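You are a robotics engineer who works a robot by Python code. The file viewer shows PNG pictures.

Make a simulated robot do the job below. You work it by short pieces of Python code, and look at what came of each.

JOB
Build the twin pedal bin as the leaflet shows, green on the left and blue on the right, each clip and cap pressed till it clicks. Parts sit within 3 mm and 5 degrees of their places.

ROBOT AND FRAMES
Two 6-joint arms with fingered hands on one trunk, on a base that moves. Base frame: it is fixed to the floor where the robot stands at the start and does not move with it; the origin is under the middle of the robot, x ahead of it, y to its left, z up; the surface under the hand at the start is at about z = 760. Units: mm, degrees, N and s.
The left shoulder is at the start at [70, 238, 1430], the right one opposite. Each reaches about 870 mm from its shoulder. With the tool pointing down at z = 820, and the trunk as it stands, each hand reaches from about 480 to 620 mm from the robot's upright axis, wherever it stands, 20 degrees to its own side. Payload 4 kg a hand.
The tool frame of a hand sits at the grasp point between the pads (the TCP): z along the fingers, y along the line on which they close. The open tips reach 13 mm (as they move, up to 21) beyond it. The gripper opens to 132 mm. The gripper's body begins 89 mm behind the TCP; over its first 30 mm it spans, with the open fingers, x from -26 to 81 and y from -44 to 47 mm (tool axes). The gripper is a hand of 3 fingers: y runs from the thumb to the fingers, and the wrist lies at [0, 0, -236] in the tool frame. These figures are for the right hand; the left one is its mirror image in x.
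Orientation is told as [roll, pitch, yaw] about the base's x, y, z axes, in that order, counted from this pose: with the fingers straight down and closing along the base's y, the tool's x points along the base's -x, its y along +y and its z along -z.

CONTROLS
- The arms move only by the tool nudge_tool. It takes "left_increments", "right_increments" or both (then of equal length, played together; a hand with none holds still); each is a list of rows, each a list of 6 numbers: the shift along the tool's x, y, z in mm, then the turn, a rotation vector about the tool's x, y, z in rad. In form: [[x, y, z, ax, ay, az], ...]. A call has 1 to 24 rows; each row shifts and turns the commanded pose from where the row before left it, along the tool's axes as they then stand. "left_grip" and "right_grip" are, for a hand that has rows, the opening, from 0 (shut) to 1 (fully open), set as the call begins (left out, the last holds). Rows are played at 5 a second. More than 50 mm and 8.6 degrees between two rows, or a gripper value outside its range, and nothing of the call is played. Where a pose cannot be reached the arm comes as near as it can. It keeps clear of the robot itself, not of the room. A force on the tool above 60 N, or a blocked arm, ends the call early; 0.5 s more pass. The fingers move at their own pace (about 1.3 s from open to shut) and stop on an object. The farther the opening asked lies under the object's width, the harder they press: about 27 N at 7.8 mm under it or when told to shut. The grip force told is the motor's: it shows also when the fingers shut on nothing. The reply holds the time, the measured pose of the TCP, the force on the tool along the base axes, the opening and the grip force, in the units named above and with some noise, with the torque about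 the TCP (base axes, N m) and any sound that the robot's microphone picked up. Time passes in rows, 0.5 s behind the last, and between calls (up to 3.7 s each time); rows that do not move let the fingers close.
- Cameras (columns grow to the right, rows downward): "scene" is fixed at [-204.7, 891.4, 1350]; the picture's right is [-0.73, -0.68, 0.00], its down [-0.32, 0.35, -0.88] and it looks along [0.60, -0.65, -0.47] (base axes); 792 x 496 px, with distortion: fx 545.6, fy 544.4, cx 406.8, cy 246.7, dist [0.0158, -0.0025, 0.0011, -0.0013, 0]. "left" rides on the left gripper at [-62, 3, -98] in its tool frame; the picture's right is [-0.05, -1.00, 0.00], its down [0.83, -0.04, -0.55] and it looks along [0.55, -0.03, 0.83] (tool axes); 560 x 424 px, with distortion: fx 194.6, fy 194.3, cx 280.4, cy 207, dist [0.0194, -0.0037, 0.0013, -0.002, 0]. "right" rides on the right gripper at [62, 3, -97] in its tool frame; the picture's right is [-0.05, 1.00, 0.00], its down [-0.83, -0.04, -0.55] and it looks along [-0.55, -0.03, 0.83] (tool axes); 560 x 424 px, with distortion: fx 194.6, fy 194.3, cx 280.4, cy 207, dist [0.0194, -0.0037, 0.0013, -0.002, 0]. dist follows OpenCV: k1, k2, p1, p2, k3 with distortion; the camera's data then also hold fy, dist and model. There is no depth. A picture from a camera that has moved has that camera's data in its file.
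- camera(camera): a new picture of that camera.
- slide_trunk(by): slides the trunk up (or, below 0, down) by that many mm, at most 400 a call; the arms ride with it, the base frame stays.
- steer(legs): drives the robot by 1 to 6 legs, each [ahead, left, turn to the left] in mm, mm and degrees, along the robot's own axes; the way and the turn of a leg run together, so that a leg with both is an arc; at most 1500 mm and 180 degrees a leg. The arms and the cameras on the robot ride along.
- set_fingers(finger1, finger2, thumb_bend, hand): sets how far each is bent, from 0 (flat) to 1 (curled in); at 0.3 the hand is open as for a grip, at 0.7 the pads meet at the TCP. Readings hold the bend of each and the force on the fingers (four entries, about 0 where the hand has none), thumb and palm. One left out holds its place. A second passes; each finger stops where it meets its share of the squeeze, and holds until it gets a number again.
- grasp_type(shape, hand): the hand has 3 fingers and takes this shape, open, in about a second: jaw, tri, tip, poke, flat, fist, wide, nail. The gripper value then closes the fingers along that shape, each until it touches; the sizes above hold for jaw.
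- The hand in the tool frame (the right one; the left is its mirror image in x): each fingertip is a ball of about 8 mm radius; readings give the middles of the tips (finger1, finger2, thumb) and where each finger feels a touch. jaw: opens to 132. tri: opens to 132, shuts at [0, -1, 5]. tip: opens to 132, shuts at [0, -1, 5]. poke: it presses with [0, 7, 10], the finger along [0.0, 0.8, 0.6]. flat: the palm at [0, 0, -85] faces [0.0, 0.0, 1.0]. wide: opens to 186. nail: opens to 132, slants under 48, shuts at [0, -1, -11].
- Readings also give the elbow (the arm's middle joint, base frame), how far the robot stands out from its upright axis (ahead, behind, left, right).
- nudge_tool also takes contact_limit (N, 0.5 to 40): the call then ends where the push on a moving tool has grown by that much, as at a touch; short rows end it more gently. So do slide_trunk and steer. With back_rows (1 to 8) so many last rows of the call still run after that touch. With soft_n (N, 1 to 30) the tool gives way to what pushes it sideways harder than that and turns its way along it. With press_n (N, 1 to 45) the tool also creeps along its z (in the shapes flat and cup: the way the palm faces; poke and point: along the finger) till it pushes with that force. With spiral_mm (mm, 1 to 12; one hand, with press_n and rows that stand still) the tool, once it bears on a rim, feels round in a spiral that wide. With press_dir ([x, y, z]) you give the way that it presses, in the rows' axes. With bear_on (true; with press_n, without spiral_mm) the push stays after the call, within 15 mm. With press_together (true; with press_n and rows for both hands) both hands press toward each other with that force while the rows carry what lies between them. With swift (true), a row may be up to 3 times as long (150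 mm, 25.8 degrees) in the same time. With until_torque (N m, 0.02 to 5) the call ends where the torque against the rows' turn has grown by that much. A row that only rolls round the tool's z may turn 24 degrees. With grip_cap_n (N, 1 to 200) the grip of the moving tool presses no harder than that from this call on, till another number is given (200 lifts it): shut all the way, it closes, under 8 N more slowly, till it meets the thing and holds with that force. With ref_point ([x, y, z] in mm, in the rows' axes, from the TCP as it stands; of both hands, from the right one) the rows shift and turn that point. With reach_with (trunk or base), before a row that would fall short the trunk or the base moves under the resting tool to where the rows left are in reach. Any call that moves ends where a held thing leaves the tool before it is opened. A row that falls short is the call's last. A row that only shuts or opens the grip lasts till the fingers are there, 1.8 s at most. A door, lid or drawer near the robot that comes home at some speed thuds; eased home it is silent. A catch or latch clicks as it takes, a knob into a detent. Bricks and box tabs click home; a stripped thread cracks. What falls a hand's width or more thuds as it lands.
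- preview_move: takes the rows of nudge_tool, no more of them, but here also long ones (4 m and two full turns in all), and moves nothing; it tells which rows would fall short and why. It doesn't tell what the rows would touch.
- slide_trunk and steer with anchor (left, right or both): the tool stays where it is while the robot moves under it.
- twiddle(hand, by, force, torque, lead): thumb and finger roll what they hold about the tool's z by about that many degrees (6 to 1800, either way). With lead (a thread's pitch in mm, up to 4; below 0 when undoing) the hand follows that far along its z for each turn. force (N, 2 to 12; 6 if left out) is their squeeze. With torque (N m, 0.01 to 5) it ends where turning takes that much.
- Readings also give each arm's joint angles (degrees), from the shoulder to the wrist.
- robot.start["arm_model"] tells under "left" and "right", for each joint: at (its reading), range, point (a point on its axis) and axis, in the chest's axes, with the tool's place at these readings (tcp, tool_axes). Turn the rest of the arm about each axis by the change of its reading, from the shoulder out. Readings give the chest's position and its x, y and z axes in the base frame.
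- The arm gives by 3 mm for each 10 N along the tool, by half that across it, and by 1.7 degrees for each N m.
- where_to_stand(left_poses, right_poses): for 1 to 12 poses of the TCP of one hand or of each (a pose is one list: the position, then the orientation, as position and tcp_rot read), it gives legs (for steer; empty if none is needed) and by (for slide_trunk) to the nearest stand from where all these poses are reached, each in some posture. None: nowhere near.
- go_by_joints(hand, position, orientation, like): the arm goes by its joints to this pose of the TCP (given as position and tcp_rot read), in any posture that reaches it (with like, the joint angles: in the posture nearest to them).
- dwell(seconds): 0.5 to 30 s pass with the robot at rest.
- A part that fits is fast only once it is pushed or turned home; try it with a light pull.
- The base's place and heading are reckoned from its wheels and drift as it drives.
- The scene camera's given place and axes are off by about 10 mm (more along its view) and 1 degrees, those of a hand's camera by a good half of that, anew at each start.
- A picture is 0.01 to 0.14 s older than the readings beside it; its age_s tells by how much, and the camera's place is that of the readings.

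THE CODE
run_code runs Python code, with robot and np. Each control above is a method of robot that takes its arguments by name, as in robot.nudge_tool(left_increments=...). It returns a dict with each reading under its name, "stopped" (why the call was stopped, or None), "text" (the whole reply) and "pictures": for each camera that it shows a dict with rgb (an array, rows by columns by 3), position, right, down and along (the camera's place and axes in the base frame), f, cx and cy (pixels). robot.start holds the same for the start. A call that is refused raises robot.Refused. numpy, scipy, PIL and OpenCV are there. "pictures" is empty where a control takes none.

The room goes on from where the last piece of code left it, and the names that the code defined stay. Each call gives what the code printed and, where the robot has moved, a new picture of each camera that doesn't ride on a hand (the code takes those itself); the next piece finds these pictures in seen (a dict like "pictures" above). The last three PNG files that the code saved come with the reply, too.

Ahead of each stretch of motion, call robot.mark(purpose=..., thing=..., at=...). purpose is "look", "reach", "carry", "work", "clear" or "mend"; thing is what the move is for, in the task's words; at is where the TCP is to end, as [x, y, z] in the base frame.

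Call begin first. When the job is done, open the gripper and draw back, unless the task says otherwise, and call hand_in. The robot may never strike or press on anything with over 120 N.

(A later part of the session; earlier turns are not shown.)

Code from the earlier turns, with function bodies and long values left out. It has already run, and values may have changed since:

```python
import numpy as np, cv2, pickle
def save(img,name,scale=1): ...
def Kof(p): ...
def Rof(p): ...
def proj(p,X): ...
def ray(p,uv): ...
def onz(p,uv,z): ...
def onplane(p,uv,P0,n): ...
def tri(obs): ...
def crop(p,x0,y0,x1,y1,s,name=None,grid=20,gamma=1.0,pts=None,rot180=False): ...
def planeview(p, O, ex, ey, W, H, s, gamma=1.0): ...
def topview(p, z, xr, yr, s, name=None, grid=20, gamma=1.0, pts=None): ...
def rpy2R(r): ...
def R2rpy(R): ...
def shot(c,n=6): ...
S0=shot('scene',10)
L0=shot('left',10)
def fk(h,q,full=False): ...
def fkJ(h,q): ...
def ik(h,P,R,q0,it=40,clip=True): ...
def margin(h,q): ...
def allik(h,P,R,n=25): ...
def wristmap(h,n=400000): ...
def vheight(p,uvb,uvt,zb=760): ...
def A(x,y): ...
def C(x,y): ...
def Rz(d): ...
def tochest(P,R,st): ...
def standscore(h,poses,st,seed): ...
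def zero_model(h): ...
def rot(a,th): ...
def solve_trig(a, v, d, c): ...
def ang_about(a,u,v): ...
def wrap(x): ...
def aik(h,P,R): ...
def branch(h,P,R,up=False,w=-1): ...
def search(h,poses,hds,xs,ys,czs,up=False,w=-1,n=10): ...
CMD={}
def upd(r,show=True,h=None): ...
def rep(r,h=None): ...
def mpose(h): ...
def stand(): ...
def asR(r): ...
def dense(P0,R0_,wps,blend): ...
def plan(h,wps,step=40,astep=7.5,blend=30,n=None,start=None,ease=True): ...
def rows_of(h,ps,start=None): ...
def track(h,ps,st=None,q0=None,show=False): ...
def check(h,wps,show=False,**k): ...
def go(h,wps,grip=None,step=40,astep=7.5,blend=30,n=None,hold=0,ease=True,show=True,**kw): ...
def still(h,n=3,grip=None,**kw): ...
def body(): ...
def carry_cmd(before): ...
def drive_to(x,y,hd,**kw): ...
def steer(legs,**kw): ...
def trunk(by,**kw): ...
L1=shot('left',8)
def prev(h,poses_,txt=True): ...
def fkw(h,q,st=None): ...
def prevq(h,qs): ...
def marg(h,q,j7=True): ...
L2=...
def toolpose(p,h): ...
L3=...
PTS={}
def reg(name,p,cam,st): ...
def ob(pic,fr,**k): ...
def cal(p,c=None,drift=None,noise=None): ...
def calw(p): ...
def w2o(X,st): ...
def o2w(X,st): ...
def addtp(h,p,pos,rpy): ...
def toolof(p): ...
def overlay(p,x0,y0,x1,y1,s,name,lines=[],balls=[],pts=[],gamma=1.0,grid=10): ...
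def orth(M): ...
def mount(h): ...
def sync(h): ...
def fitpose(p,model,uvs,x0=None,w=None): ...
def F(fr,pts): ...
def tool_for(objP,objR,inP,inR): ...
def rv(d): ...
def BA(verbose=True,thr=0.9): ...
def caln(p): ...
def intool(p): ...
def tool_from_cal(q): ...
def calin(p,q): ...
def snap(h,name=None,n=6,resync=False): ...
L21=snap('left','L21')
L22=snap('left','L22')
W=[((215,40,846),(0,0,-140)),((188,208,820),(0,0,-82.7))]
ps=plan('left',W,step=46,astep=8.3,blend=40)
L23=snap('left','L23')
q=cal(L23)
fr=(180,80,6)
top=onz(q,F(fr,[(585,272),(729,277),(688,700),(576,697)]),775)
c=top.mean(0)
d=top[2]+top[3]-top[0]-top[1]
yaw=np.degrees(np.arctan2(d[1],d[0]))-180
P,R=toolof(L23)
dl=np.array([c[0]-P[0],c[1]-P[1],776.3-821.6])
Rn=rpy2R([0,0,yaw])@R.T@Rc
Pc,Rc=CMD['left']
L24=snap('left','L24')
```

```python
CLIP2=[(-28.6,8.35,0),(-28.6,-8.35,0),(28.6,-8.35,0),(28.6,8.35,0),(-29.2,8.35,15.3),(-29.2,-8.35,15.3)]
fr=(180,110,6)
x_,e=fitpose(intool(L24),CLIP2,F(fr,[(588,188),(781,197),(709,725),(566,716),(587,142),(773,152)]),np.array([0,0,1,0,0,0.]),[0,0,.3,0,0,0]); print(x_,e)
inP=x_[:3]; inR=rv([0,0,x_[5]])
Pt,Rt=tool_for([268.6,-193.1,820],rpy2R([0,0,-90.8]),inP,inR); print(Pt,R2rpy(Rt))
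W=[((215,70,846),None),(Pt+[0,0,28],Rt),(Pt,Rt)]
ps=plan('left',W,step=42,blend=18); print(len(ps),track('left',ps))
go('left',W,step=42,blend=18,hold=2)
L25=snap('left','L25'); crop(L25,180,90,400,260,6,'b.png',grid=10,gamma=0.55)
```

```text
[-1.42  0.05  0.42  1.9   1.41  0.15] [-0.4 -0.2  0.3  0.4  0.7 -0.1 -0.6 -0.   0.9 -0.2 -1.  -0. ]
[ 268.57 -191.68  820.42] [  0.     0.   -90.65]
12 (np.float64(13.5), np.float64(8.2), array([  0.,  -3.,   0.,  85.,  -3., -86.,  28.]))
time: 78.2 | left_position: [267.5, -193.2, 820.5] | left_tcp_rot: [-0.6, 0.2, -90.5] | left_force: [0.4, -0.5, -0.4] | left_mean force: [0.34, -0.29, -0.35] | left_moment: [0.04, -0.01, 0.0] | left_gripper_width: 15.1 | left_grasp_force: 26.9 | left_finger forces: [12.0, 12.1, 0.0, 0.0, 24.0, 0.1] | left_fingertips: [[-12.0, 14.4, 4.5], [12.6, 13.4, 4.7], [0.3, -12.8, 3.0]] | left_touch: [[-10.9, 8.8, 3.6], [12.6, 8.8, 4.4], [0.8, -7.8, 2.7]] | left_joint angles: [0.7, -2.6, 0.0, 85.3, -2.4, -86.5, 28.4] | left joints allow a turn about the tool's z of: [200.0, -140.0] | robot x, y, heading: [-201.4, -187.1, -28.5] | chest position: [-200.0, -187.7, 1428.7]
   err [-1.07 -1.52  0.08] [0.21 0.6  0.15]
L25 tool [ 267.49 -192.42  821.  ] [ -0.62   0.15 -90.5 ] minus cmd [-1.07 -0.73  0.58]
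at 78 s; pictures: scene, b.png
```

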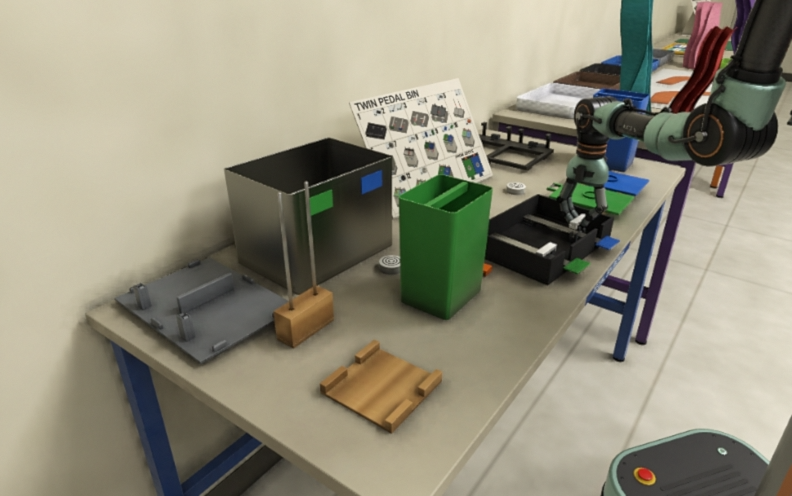

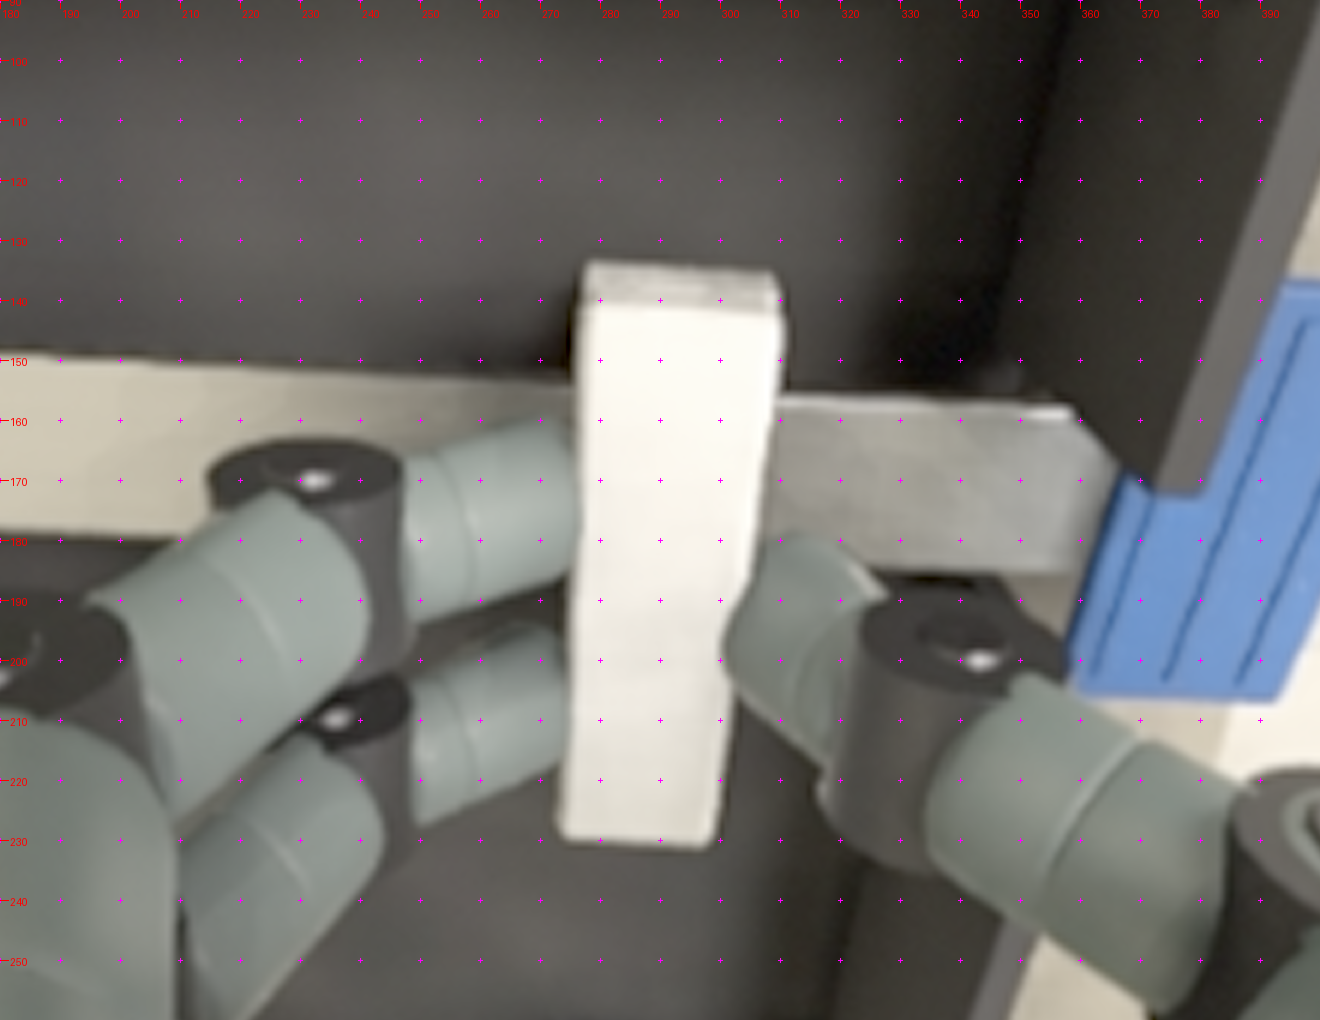

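```python
q=cal(L25); fr=(180,90,6)
s=onz(q,F(fr,[(1153,493),(1203,497),(1240,220),(1282,220)]),818.5); print(s)
lv=onz(q,F(fr,[(10,352),(10,529),(900,402),(1000,570)]),784.4); print(lv)
ex=Rz(-0.8)[:,0];ey=Rz(-0.8)[:,1]
fc=s[1]+48.4*ex+14.7*ey; print(fc)
P,R=toolof(L25); print('clip',P+R@inP)
# the same relation on the left side, from L22 where the seated clip is seen
q2=cal(L22); f2=(0,0,2.5)
cc=onz(q2,F(f2,[(617,370),(806,394),(795,444),(616,423)]),799.5); print(cc.mean(0),np.linalg.norm(cc[0]-cc[1]))
print(onz(q2,F(f2,[(682,257),(801,279),(1020,309),(1028,287)]),818.5))
```

```text
[[ 221.58 -207.03  818.5 ]
 [ 216.73 -206.79  818.5 ]
 [ 221.84 -231.23  818.5 ]
 [ 218.37 -231.35  818.5 ]]
[[ 340.98 -205.25  784.4 ]
 [ 346.35 -182.73  784.4 ]
 [ 237.11 -203.26  784.4 ]
 [ 219.84 -181.26  784.4 ]]
[ 265.33 -192.77  818.5 ]
clip [ 267.53 -193.83  820.58]
[269.79 -54.41 799.5 ] 58.83211314550413
[[224.98 -67.28 818.5 ]
 [225.94 -38.94 818.5 ]
 [225.77  15.55 818.5 ]
 [220.9   14.84 818.5 ]]
at 78 s; pictures: none, as the robot has not moved
```

```python
def rect(c,yaw,lx,ly,z):
    Q=Rz(yaw); return [np.array([c[0],c[1],z])+Q@[a*lx/2,b*ly/2,0] for a,b in [(-1,-1),(1,-1),(1,1),(-1,1),(-1,-1)]]
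TC=np.mean([w2o(PTS[n],1) for n in ['tFL','tFR','tRL','tRR']],0); print(TC,[w2o(PTS[n],1) for n in ['tFL','tFR','tRL','tRR','sRr','sRl']])
overlay(cal(L25),0,0,560,424,2.6,'a.png',lines=[rect(TC,-0.8,197.5,277,818.5),rect(TC,-0.8,187.5,267,818.5)],gamma=0.6,grid=20)
overlay(cal(L22),0,0,560,424,2.6,'b.png',lines=[rect(TC,-0.8,197.5,277,818.5),rect(TC,-0.8,187.5,267,818.5)],gamma=0.6,grid=20)
S4=shot('scene',6); S4['cam']='scene'
overlay(cal(S4),470,180,630,300,8,'c.png',lines=[rect(o2w(TC,1),-0.65,197.5,277,818.5)],gamma=0.6,grid=20)
```

```text
[ 320.01 -124.09  818.84] [array([222.99,  14.96, 820.27]), array([ 220.36, -261.52,  818.7 ]), array([420.36,  13.8 , 818.5 ]), array([ 416.33, -263.61,  817.89]), array([ 220.82, -207.19,  817.51]), array([ 220.91, -178.2 ,  818.03])]
at 78 s; pictures: a.png, b.png, c.png
```

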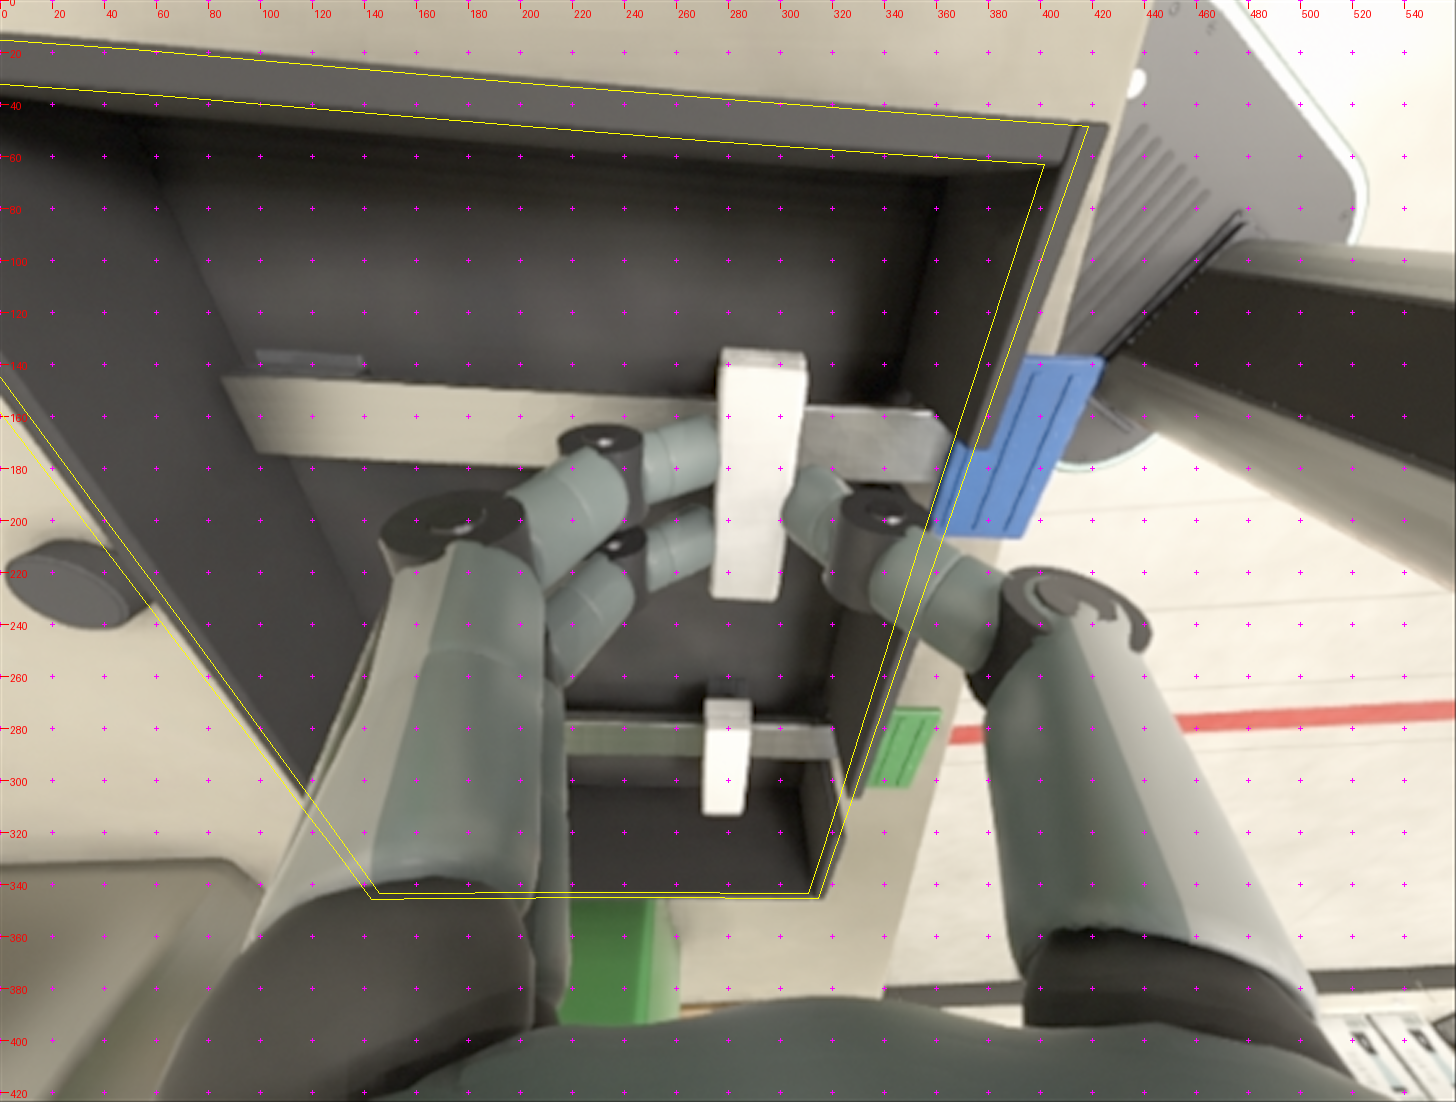

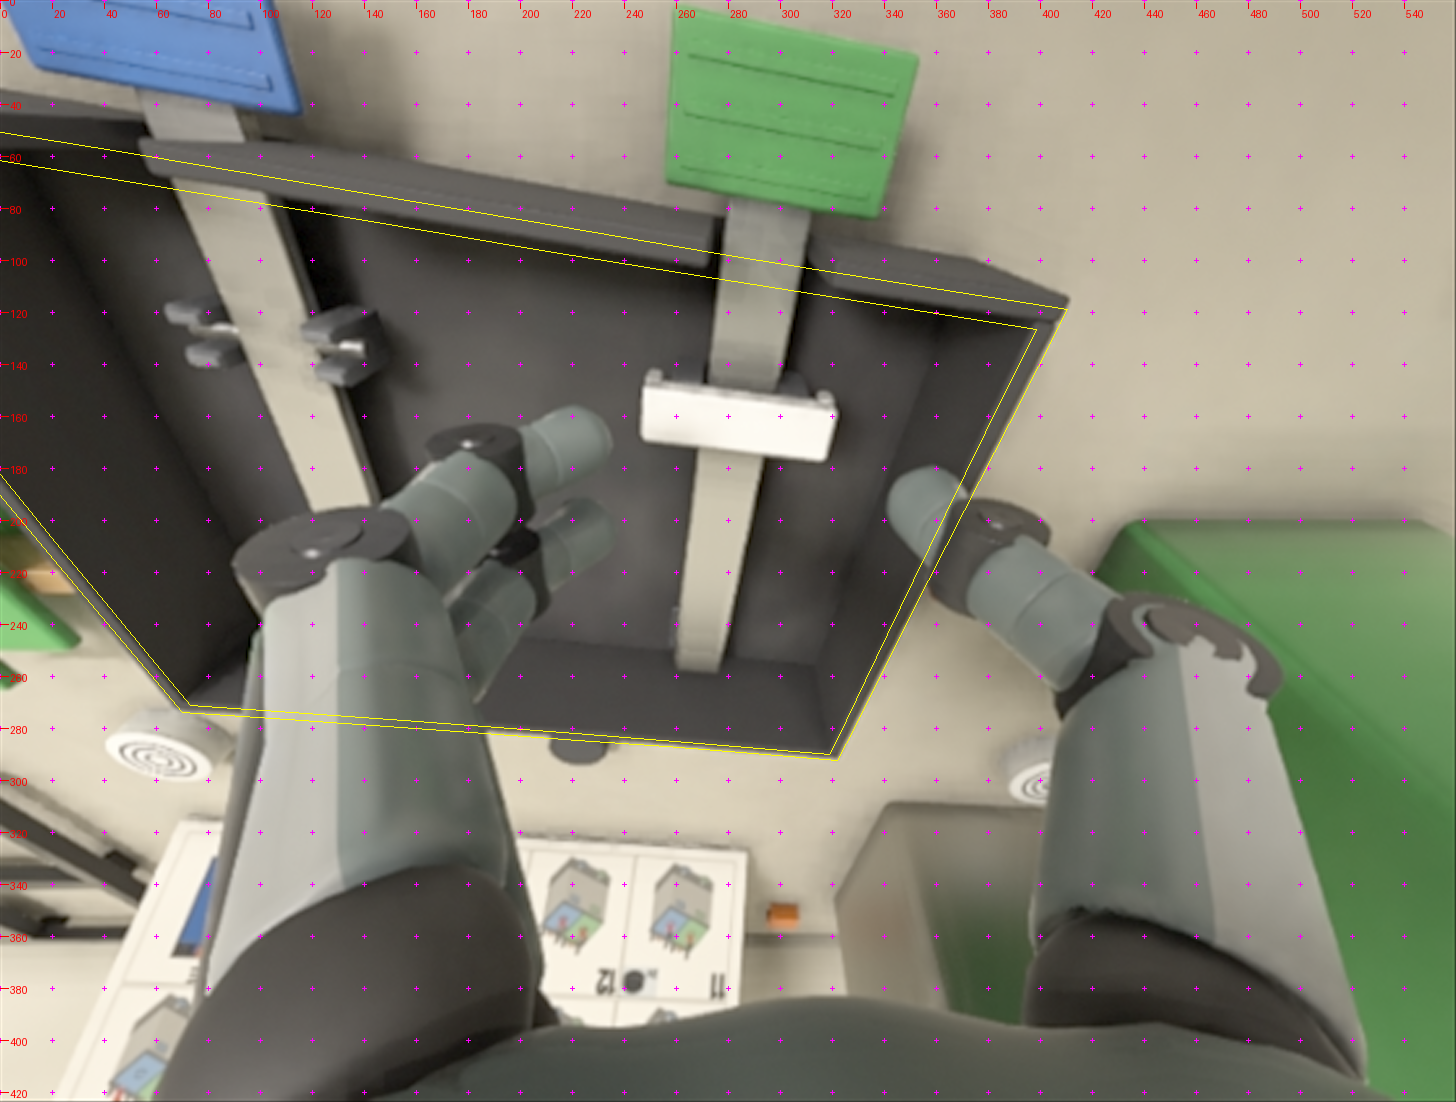

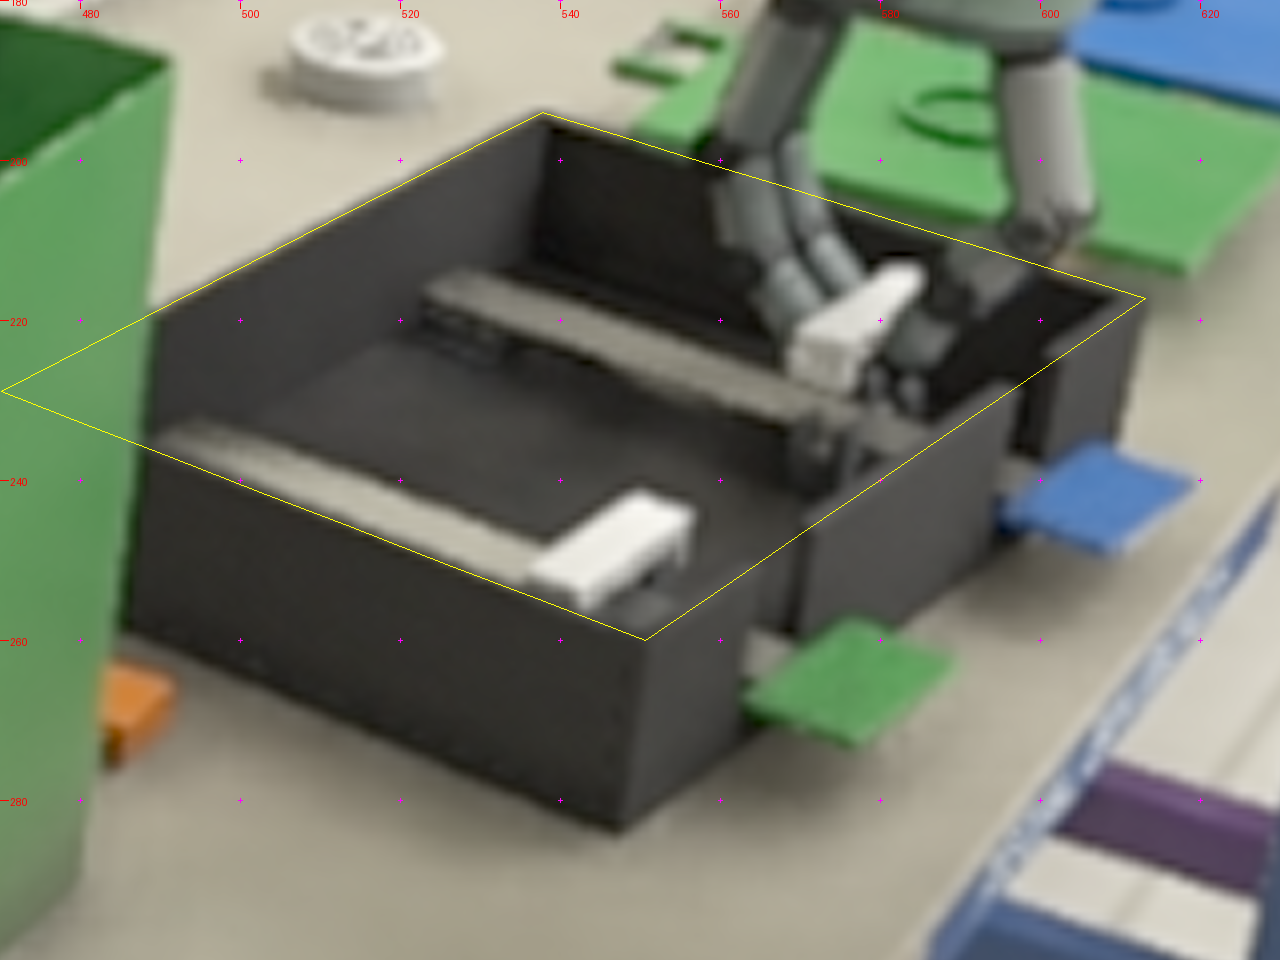

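```python
ob('L25',(0,0,2.6),tFR=(1109,123),sLr=(862,797),tFL=(822,899)); ob('L25',(180,90,6),sRr=(1203,497))
ob('L22',(0,0,2.6),tFL=(1069,299),tRL=(836,757),tRR=(181,707),fRof=(182,311),fRor=(203,353),fRif=(322,331),fRir=(336,375),lfL=(747,853),lfR=(176,822))
ob('L14',(0,0,2.5),tFR=(301,16),sRr=(604,47),sRl=(753,63),sLr=(1297,105),fRof=(615,278),fRor=(618,322),fRif=(733,283),fRir=(729,329),fLif=(1087,311),fLir=(1066,351),fLof=(1202,318),fLor=(1177,357),disc=(790,733))
ob('L9',(0,0,2.5),tFL=(1048,119),sLl=(778,95),sLr=(629,80),sRl=(14,22),tRL=(834,718),tRR=(135,697),fRof=(106,258),fRor=(133,305),fRif=(241,268),fRir=(260,314),fLif=(636,295),fLir=(634,341),fLof=(751,302),fLor=(745,348),capR=(141,768))
BA()
for n in ['tFL','tFR','tRL','tRR','sRr','sRl','sLl','sLr']: print(n,w2o(PTS[n],2))
fk_=np.array([w2o(PTS[n],2) for n in ['fRof','fRor','fRif','fRir','fLif','fLir','fLof','fLor']]); print(fk_[:4].mean(0),fk_[4:].mean(0))
P,R=tool_from_cal(caln(L25)); print(P,R2rpy(R),'clip',P+R@inP)
print(onz(caln(L25),F((0,0,2.6),[(221,376),(261,453)]),784.4),onz(caln(L25),F((0,0,2.6),[(703,813),(743,815)]),799.5))
```

```text
left [-6.33  4.91  0.87  0.05 -0.28 -0.26] +- [0.39 0.41 0.57 0.08 0.08 0.09]
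right [-1.03 -1.38 -2.    0.09 -0.02 -0.04] +- [0.68 0.65 0.73 0.17 0.15 0.15]
scene [-5.59  3.97  3.27 -0.22 -0.28  0.23] +- [3.46 2.68 3.52 0.13 0.16 0.14]
stand 1 [0.84 0.19 0.19] +- [1.06 0.95 0.13]
stand 2 [2.31 0.28 0.39] +- [1.1  0.99 0.14]
S0 rms 0.35 [ 0.  0.  0. -0.  0. -0.] [('gFR', 1.0), ('gRR', 1.5), ('gaR', 0.9), ('bEL', 1.0)]
L0 rms 0.30 [-0.04 -0.38  0.07 -0.11 -0.02  0.07] []
R0 rms 0.20 [-0.1  -0.22 -0.19 -0.    0.   -0.01] []
L1 rms 0.26 [ 0.31  0.51 -0.04  0.09 -0.02  0.03] [('sLr', 0.9)]
L2 rms 0.17 [ 0.17 -1.15  1.    0.07  0.07  0.  ] []
L3 rms 0.24 [ 0.2  -0.63 -0.74  0.03 -0.01 -0.09] []
L4 rms 0.12 [-0.25 -0.03  0.25  0.01 -0.01  0.06] []
L6 rms 0.23 [-0.23  0.25  0.79 -0.06  0.1   0.03] []
L9 rms 0.49 [ 0.3   1.67  0.09  0.03 -0.   -0.07] [('fLif', 1.3), ('fLof', 1.9)]
L11 rms 0.16 [-0.5  -1.07 -1.   -0.01  0.03  0.01] []
L14 rms 0.42 [ 0.65  0.17 -0.69 -0.06 -0.05 -0.04] [('fRif', 1.1), ('fLir', 1.2)]
L22 rms 0.81 [-0.26  0.87  0.06 -0.04 -0.07 -0.07] [('fRof', 1.2), ('fRor', 1.1), ('fRif', 1.5), ('fRir', 2.2), ('tRR', 1.2)]
L25 rms 0.33 [-0.83  0.08  0.01  0.04 -0.01  0.06] []
tFL [221.44  14.81 819.47]
tFR [ 216.78 -261.92  817.76]
tRL [418.7   12.51 818.42]
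tRR [ 413.9  -264.34  818.01]
sRr [ 217.62 -206.65  818.1 ]
sRl [ 218.25 -177.99  817.77]
sLl [220.06 -38.72 817.06]
sLr [219.58 -67.76 818.55]
[ 266.4  -193.4   793.01] [268.74 -54.24 792.57]
[ 268.31 -192.25  821.06] [ -0.59   0.19 -90.45] clip [ 268.35 -193.66  820.64]
[[ 404.81 -205.08  784.4 ]
 [ 404.81 -183.54  784.4 ]] [[277.79 -20.   799.5 ]
 [259.73 -18.45 799.5 ]]
at 78 s; pictures: none, as the robot has not moved
```

```python
P,R=CMD['left']
go('left',[(P+[-1.8,0.2,-13.5],None)],step=7,hold=1)
L26=snap('left','L26')
print(onz(cal(L26),[(0,0)],800))
overlay(cal(L26),0,0,560,424,2.6,'a.png',lines=[rect(np.mean([w2o(PTS[n],2) for n in ['tFL','tFR','tRL','tRR']],0),-0.9,197.5,277,818.3)],gamma=0.6,grid=20)
```

```text
time: 79.1 | left_position: [267.1, -193.4, 807.2] | left_tcp_rot: [-0.5, 0.1, -90.4] | left_force: [-0.8, -1.5, 0.3] | left_moment: [-0.01, 0.01, -0.02] | left_gripper_width: 15.1 | left_grasp_force: 27.1 | left_finger forces: [12.0, 12.0, 0.0, 0.0, 24.0, 0.0] | left_fingertips: [[-12.0, 14.4, 4.5], [12.6, 13.4, 4.7], [0.3, -12.8, 3.0]] | left_touch: [[-10.8, 9.0, 3.9], [11.9, 9.8, 3.3], [0.9, -8.6, 3.2]] | left_joint angles: [0.8, -2.4, 0.0, 82.9, -2.3, -84.0, 28.5] | left joints allow a turn about the tool's z of: [200.0, -140.0] | robot x, y, heading: [-201.4, -187.1, -28.5] | chest position: [-200.5, -188.8, 1429.5]
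   err [ 0.33 -1.92  0.28] [0.1  0.5  0.25]
L26 tool [ 265.53 -192.45  807.47] [ -0.61   0.3  -90.44] minus cmd [-1.23 -0.97  0.55]
[ 378.32 -268.36  800.  ]
at 79 s; pictures: scene, a.png
```

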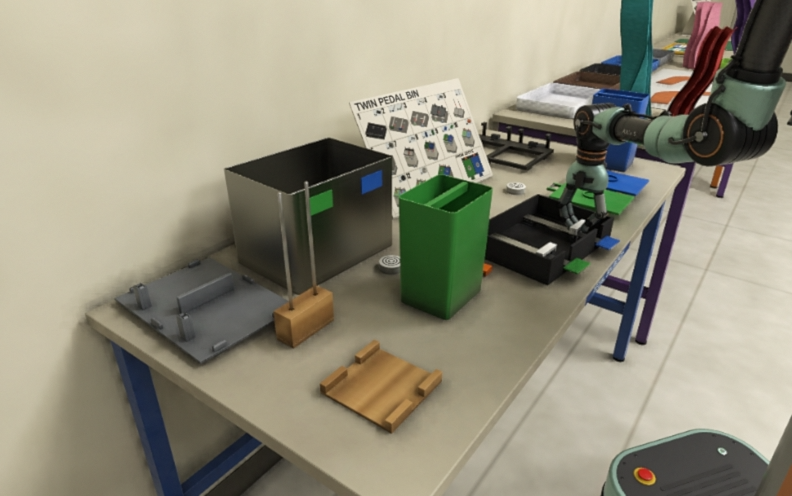

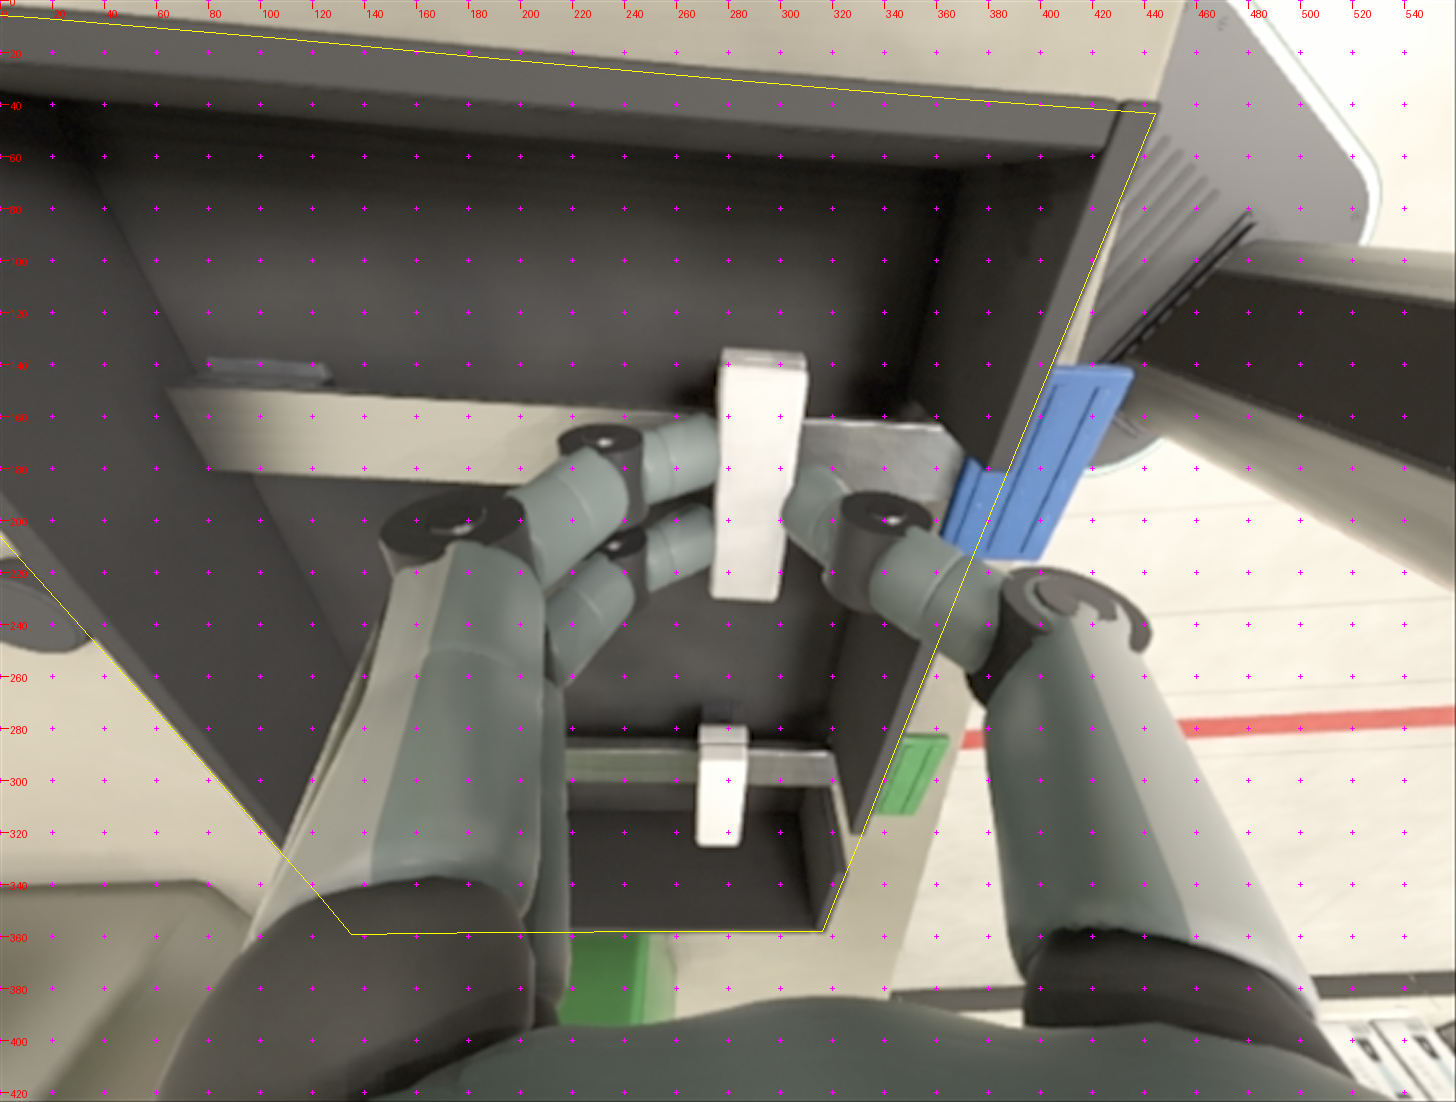

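```python
q=cal(L26); fr=(0,0,2.6)
lv=onz(q,F(fr,[(168,387),(211,469),(900,423),(500,402),(480,484)]),784.4); print(lv)
P,R=toolof(L26); cl=P+R@inP; print(cl)
dx=lv[:2,0].mean()-138-cl[0]; dy=lv[3:,1].mean()+0.014*(lv[3:,0].mean()-cl[0])-cl[1]; print(dx,dy)
dx,dy=np.clip([dx*0.7,dy*0.7],-1,1)
robot.mark(purpose='work',thing='white clip',at=[266,-192,800])
P,R=CMD['left']
r=go('left',[(P+[dx,dy,-2],None),(P+[dx,dy,-10.5],None)],step=1.5,blend=0,ease=False,contact_limit=16)
```

```text
[[ 402.43 -206.59  784.4 ]
 [ 403.68 -185.31  784.4 ]
 [ 227.86 -204.6   784.4 ]
 [ 327.19 -206.18  784.4 ]
 [ 337.13 -183.31  784.4 ]]
[ 265.57 -193.87  807.05]
-0.5117632568928911 0.05468885991035677
time: 81.0 | left_position: [267.1, -191.4, 798.4] | left_tcp_rot: [-0.3, 0.1, -90.6] | left_force: [2.1, -0.5, 5.7] | left_moment: [0.0, -0.06, -0.02] | left_gripper_width: 15.2 | left_grasp_force: 26.4 | left_finger forces: [14.2, 13.9, 0.0, 0.1, 25.7, 0.1] | left_fingertips: [[-12.0, 14.4, 4.5], [12.6, 13.4, 4.7], [0.3, -12.8, 3.0]] | left_touch: [[-11.6, 9.4, 3.1], [12.2, 9.2, 4.5], [-0.4, -8.4, 2.4]] | left_joint angles: [0.9, -2.4, 0.0, 81.2, -2.4, -82.2, 28.5] | left joints allow a turn about the tool's z of: [200.0, -140.0] | robot x, y, heading: [-201.4, -187.1, -28.5] | chest position: [-200.8, -188.8, 1429.5] | heard: snap
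   err [0.69 0.04 1.98] [0.1  0.3  0.05]
at 81 s; pictures: scene
```

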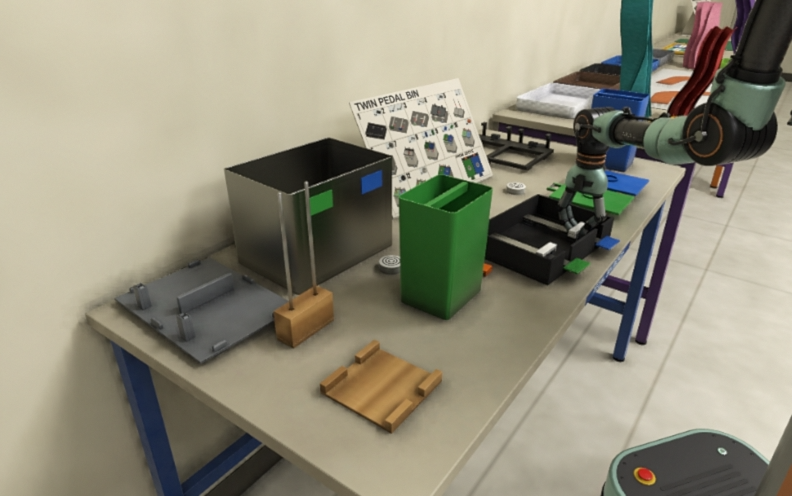

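```python
P,R=CMD['left']
r=go('left',[(P+[0.5,0,4.8],None)],n=2,ease=False,hold=3)
```

```text
time: 82.1 | left_position: [265.8, -192.6, 799.8] | left_tcp_rot: [-0.4, 0.1, -90.5] | left_force: [3.1, -2.4, -3.9] | left_mean force: [2.78, -1.42, -4.55] | left_moment: [0.01, -0.07, -0.02] | left_gripper_width: 15.3 | left_grasp_force: 26.7 | left_finger forces: [13.6, 13.4, 0.0, 0.0, 23.8, 0.0] | left_fingertips: [[-12.0, 14.4, 4.5], [12.6, 13.4, 4.7], [0.5, -14.7, 2.9]] | left_touch: [[-10.9, 8.7, 4.3], [12.2, 8.5, 4.2], [0.1, -7.7, 3.6]] | left_joint angles: [0.8, -2.4, 0.0, 81.6, -2.3, -82.6, 28.5] | left joints allow a turn about the tool's z of: [200.0, -140.0] | robot x, y, heading: [-201.4, -187.1, -28.5] | chest position: [-198.5, -189.8, 1428.2]
   err [-1.11 -1.16 -1.42] [0.1  0.4  0.15]
at 82 s; pictures: scene
```

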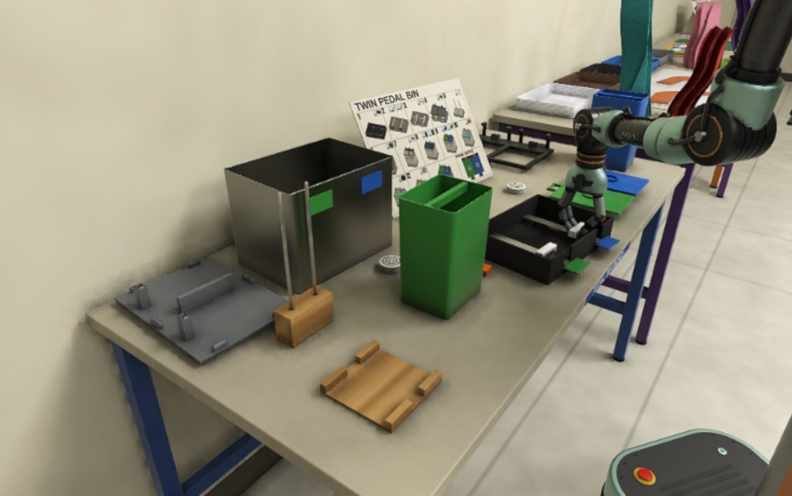

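```python
P,R=CMD['left']
robot.mark(purpose='clear',thing='white clip',at=[275,-190,860])
go('left',[(P+[0.5,0.5,-1.3],None)],n=1,hold=2,grip=28,show=False)
go('left',[(P+[1.5,0.5,25],None),(P+[20,5,65],None)],step=25,blend=8,show=False)
L27=snap('left','L27'); crop(L27,0,0,560,424,2.5,'a.png',grid=0,gamma=0.55)
cs=cal(S0); f5=(105,170,5); f3=(190,190,6)
for nm,a,b in [('rib top left',(361,635),(712,1060)),('rib top right',(630,513),(370,1050)),('rib bot left',(377,716),(702,940)),('rib bot right',(645,592),(383,928)),('tube near top',(397,727),(853,1010)),('plate FR',(908,655),(45,718))]:
    print(nm,tri([(cs,F(f5,[a])[0]),(calw(L3),F(f3,[b])[0])]))
print('plFL',PTS['plFL'])
print('plate',onz(cs,F(f5,[(478,960),(46,642),(515,437),(915,655)]),771))
print('tubes',onz(cs,F(f5,[(410,845),(197,690)]),771))
print('rods',onz(cs,[(290.8,308.5),(315,293.6)],819),vheight(cs,(290.8,308.5),(279.3,191.8),819),vheight(cs,(315,293.6),(306,180.6),819))
print('table rear edge',onz(cs,[(87,316),(232,243)],760), onz(calw(L2),[(310,344.8),(322,345)],760))
# robot base
for z in [170,190,210,230]: print(z,onz(cs,[(575,447)],z),Rz(-28.5).T@(onz(cs,[(723,451)],z)-[-201.4,-187,0]))
```

```text
L27 tool [ 287.23 -185.22  865.29] [ -0.52   0.15 -90.47] minus cmd [ 0.32  1.23 -0.92]
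rib top left (array([646.47, 571.  , 806.53]), [0.6, 0.7])
rib top right (array([653.2 , 460.52, 805.9 ]), [0.5, 0.7])
rib bot left (array([645.9 , 571.92, 772.96]), [0.4, 0.4])
rib bot right (array([649.94, 461.23, 772.81]), [0.1, 0.1])
tube near top (array([573.22, 594.01, 815.56]), [0.0, 0.0])
plate FR (array([672.57, 328.68, 685.11]), [6.4, 7.0])
plFL [499.49 613.89 770.35]
plate [[499.99 613.71 771.  ]
 [785.22 630.6  771.  ]
 [801.83 430.2  771.  ]
 [540.96 414.83 771.  ]]
tubes [[570.9  599.25 771.  ]
 [713.07 606.63 771.  ]]
rods [[457.11 465.36 819.  ]
 [463.56 408.65 819.  ]] (array([457.11, 465.36, 819.  ]), np.float64(1030.214596348258), array([-1.73,  0.2 ])) (array([463.56, 408.65, 819.  ]), np.float64(1030.682535466207), array([-0.85,  0.07]))
table rear edge [[780.87 682.6  760.  ]
 [842.91 349.18 760.  ]] [[867.39 102.99 760.  ]
 [864.05 136.51 760.  ]]
170 [ 172.88 -191.7   170.  ] [ 195.34 -196.34  170.  ]
190 [ 166.53 -173.21  190.  ] [ 183.25 -176.81  190.  ]
210 [ 160.19 -154.72  210.  ] [ 171.16 -157.27  210.  ]
230 [ 153.84 -136.23  230.  ] [ 159.07 -137.74  230.  ]
at 84 s; pictures: scene, a.png
```

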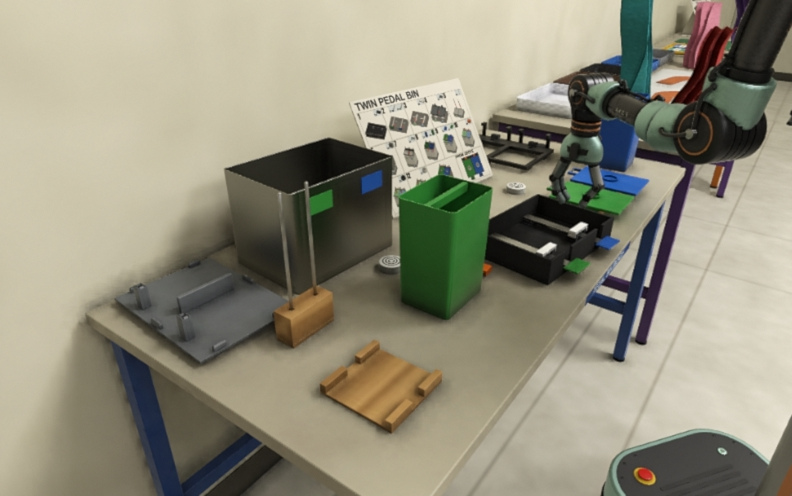

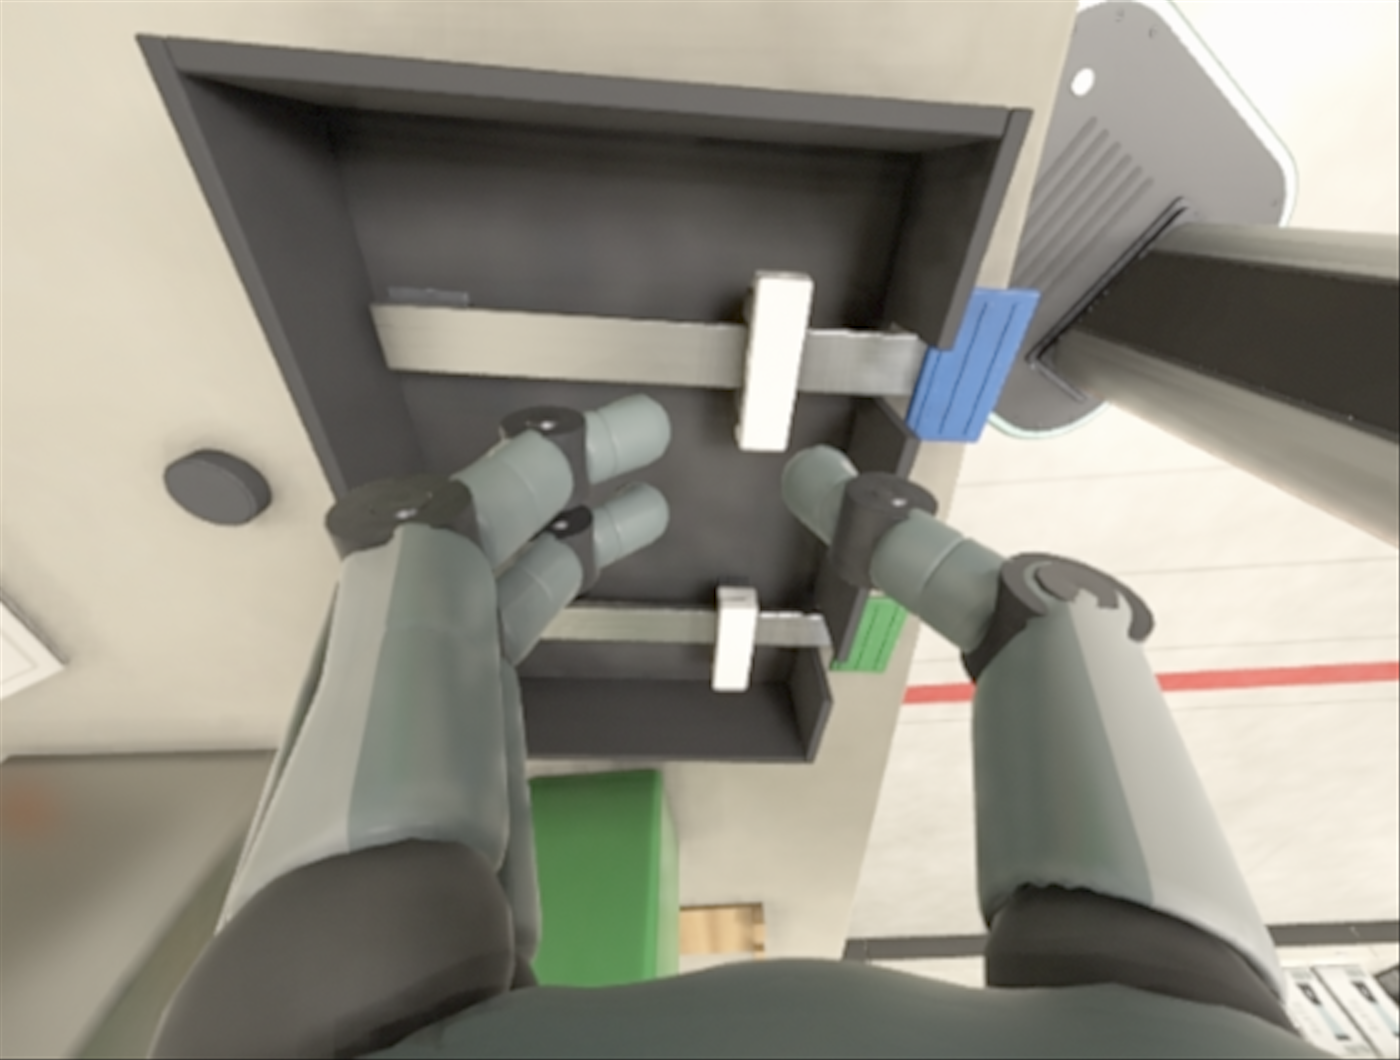

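```python
ob('L27',(0,0,2.5),tRR=(136,33),tFR=(1033,109),sRr=(953,351),tFL=(812,763),sLr=(848,661),lfL=(68,665))
OBST={ # centre xy, yaw, lx, ly, z0, z1
 'rod1':((457,465),0,8,8,760,1032),'rod2':((463.5,408.7),0,8,8,760,1032),'block':((460,436),7.5,40,102,760,820),
 'shell':((666,243),2.5,202,282,760,975),'gbucket':((362,182),6.5,120,135,760,978),'bbucket':((455,-770),8,130,145,760,978),
 'wall':((930,300),7.3,180,3000,0,2500),'tray':((320,-124),-0.7,198,278,760,819),
 'leaf1':((700,-202),-1.4,100,420,760,900),'leaf2':((790,-204),-1.4,110,420,760,1050),'table':((490,-130),7.3,720,1500,730,760)}
def boxdist(P,b):
    (cx,cy),yaw,lx,ly,z0,z1=b; L=(np.atleast_2d(P)-[cx,cy,(z0+z1)/2])@Rz(yaw); d=np.abs(L)-[lx/2,ly/2,(z1-z0)/2]
    return np.linalg.norm(np.maximum(d,0),axis=1)+np.minimum(d.max(1),0)
def spheres(h,q,st,op=40):
    P,R,pts=fk(h,q,True); Q=Rz(st[2]); o=np.array([st[0],st[1],st[3]])+Q@[4,-2,0]
    P=Q@P+o;R=Q@R;pts=pts@Q.T+o; S,E,W=pts[1],pts[3],pts[5]; out=[]
    for t in np.linspace(0,1,5): out.append((S+(E-S)*t,65,'upper'))
    out.append((E,80,'elbow'))
    for t in np.linspace(0.1,1,10): out.append((E+(W-E)*t,60 if t<.55 else 42,'fore'))
    out.append((W,55,'wrist'))
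    for z,r in [(-195,42),(-165,36),(-135,38),(-110,40)]: out.append((P+R[:,2]*z,r,'hand'))
    sx=-1 if h=='left' else 1
    out.append((P+R@[sx*62,3,-108],23,'cam'))
    k=min(60,40+op*0.45)
    for x,s in [(12,1),(-12,1),(0,-1)]:
        out.append((P+R@[x,s*k,-46],12,'knuckle')); out.append((P+R@[x,s*(op/2+17),-17],11,'dist'))
    return out
def clear(h,q,st,skip=(),op=40):
    sp=spheres(h,q,st,op); C=np.array([s[0] for s in sp]); r=np.array([s[1] for s in sp]); best=(999,)
    for n,b in OBST.items():
        if n in skip: continue
        d=boxdist(C,b)-r; i=d.argmin()
        if d[i]<best[0]: best=(round(float(d[i])),n,sp[i][2])
    return best
for st in [(90,250,0,1430),(100,200,0,1430),(100,250,5,1430),(110,150,5,1430),(100,100,10,1430),(110,200,7,1430),(60,250,0,1380),(120,250,7,1430)]:
    o=[]
    for z,cz in [(795,st[3]),(900,st[3]),(1010,1430),(1075,1495)]:
        s=st[:3]+(cz,); q=branch('left',*tochest((650,516,z),rpy2R([0,0,-86.6]),s))
        o.append((round(marg('left',q)),clear('left',q,s,skip=('table',)) if q is not None else None))
    print(st,o)
print(onplane(cal(S0),[(349,102),(458,79)],[800,0,0],[1,0.025,0]),onplane(cal(S0),[(349,102),(458,79)],[760,0,0],[1,0.025,0]))
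print('column',onplane(cal(L0),[(268,330),(297,330)],[-60,0,0],[1,0,0]),onz(cal(L1),[(264,228.5),(300,228.5)],250)-[-203,-52.8,0])
```

```text
(90, 250, 0, 1430) [(4, (46, 'rod1', 'fore')), (24, (55, 'shell', 'cam')), (5, (90, 'wall', 'knuckle')), (5, (90, 'wall', 'knuckle'))]
(100, 200, 0, 1430) [(8, (38, 'rod1', 'fore')), (24, (55, 'shell', 'cam')), (5, (90, 'wall', 'knuckle')), (5, (90, 'wall', 'knuckle'))]
(100, 250, 5, 1430) [(-99, None), (21, (55, 'shell', 'cam')), (6, (90, 'wall', 'knuckle')), (6, (90, 'wall', 'knuckle'))]
(110, 150, 5, 1430) [(-99, None), (26, (55, 'shell', 'cam')), (7, (90, 'wall', 'knuckle')), (7, (90, 'wall', 'knuckle'))]
(100, 100, 10, 1430) [(-99, None), (14, (55, 'shell', 'cam')), (13, (90, 'wall', 'knuckle')), (13, (90, 'wall', 'knuckle'))]
(110, 200, 7, 1430) [(-99, None), (24, (55, 'shell', 'cam')), (7, (90, 'wall', 'knuckle')), (7, (90, 'wall', 'knuckle'))]
(60, 250, 0, 1380) [(11, (24, 'rod1', 'fore')), (19, (50, 'rod1', 'fore')), (9, (90, 'wall', 'knuckle')), (9, (90, 'wall', 'knuckle'))]
(120, 250, 7, 1430) [(5, (44, 'rod1', 'fore')), (15, (55, 'shell', 'cam')), (5, (90, 'wall', 'knuckle')), (5, (90, 'wall', 'knuckle'))]
[[ 799.65   13.87 1032.02]
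 [ 810.66 -426.5  1023.51]] [[ 758.75   49.9  1044.82]
 [ 769.31 -372.45 1036.67]]
column [[-60.    56.67 821.9 ]
 [-60.   -48.26 820.4 ]] [[  -8.48  130.87  250.  ]
 [-104.57  -66.48  250.  ]]
at 84 s; pictures: none, as the robot has not moved
```

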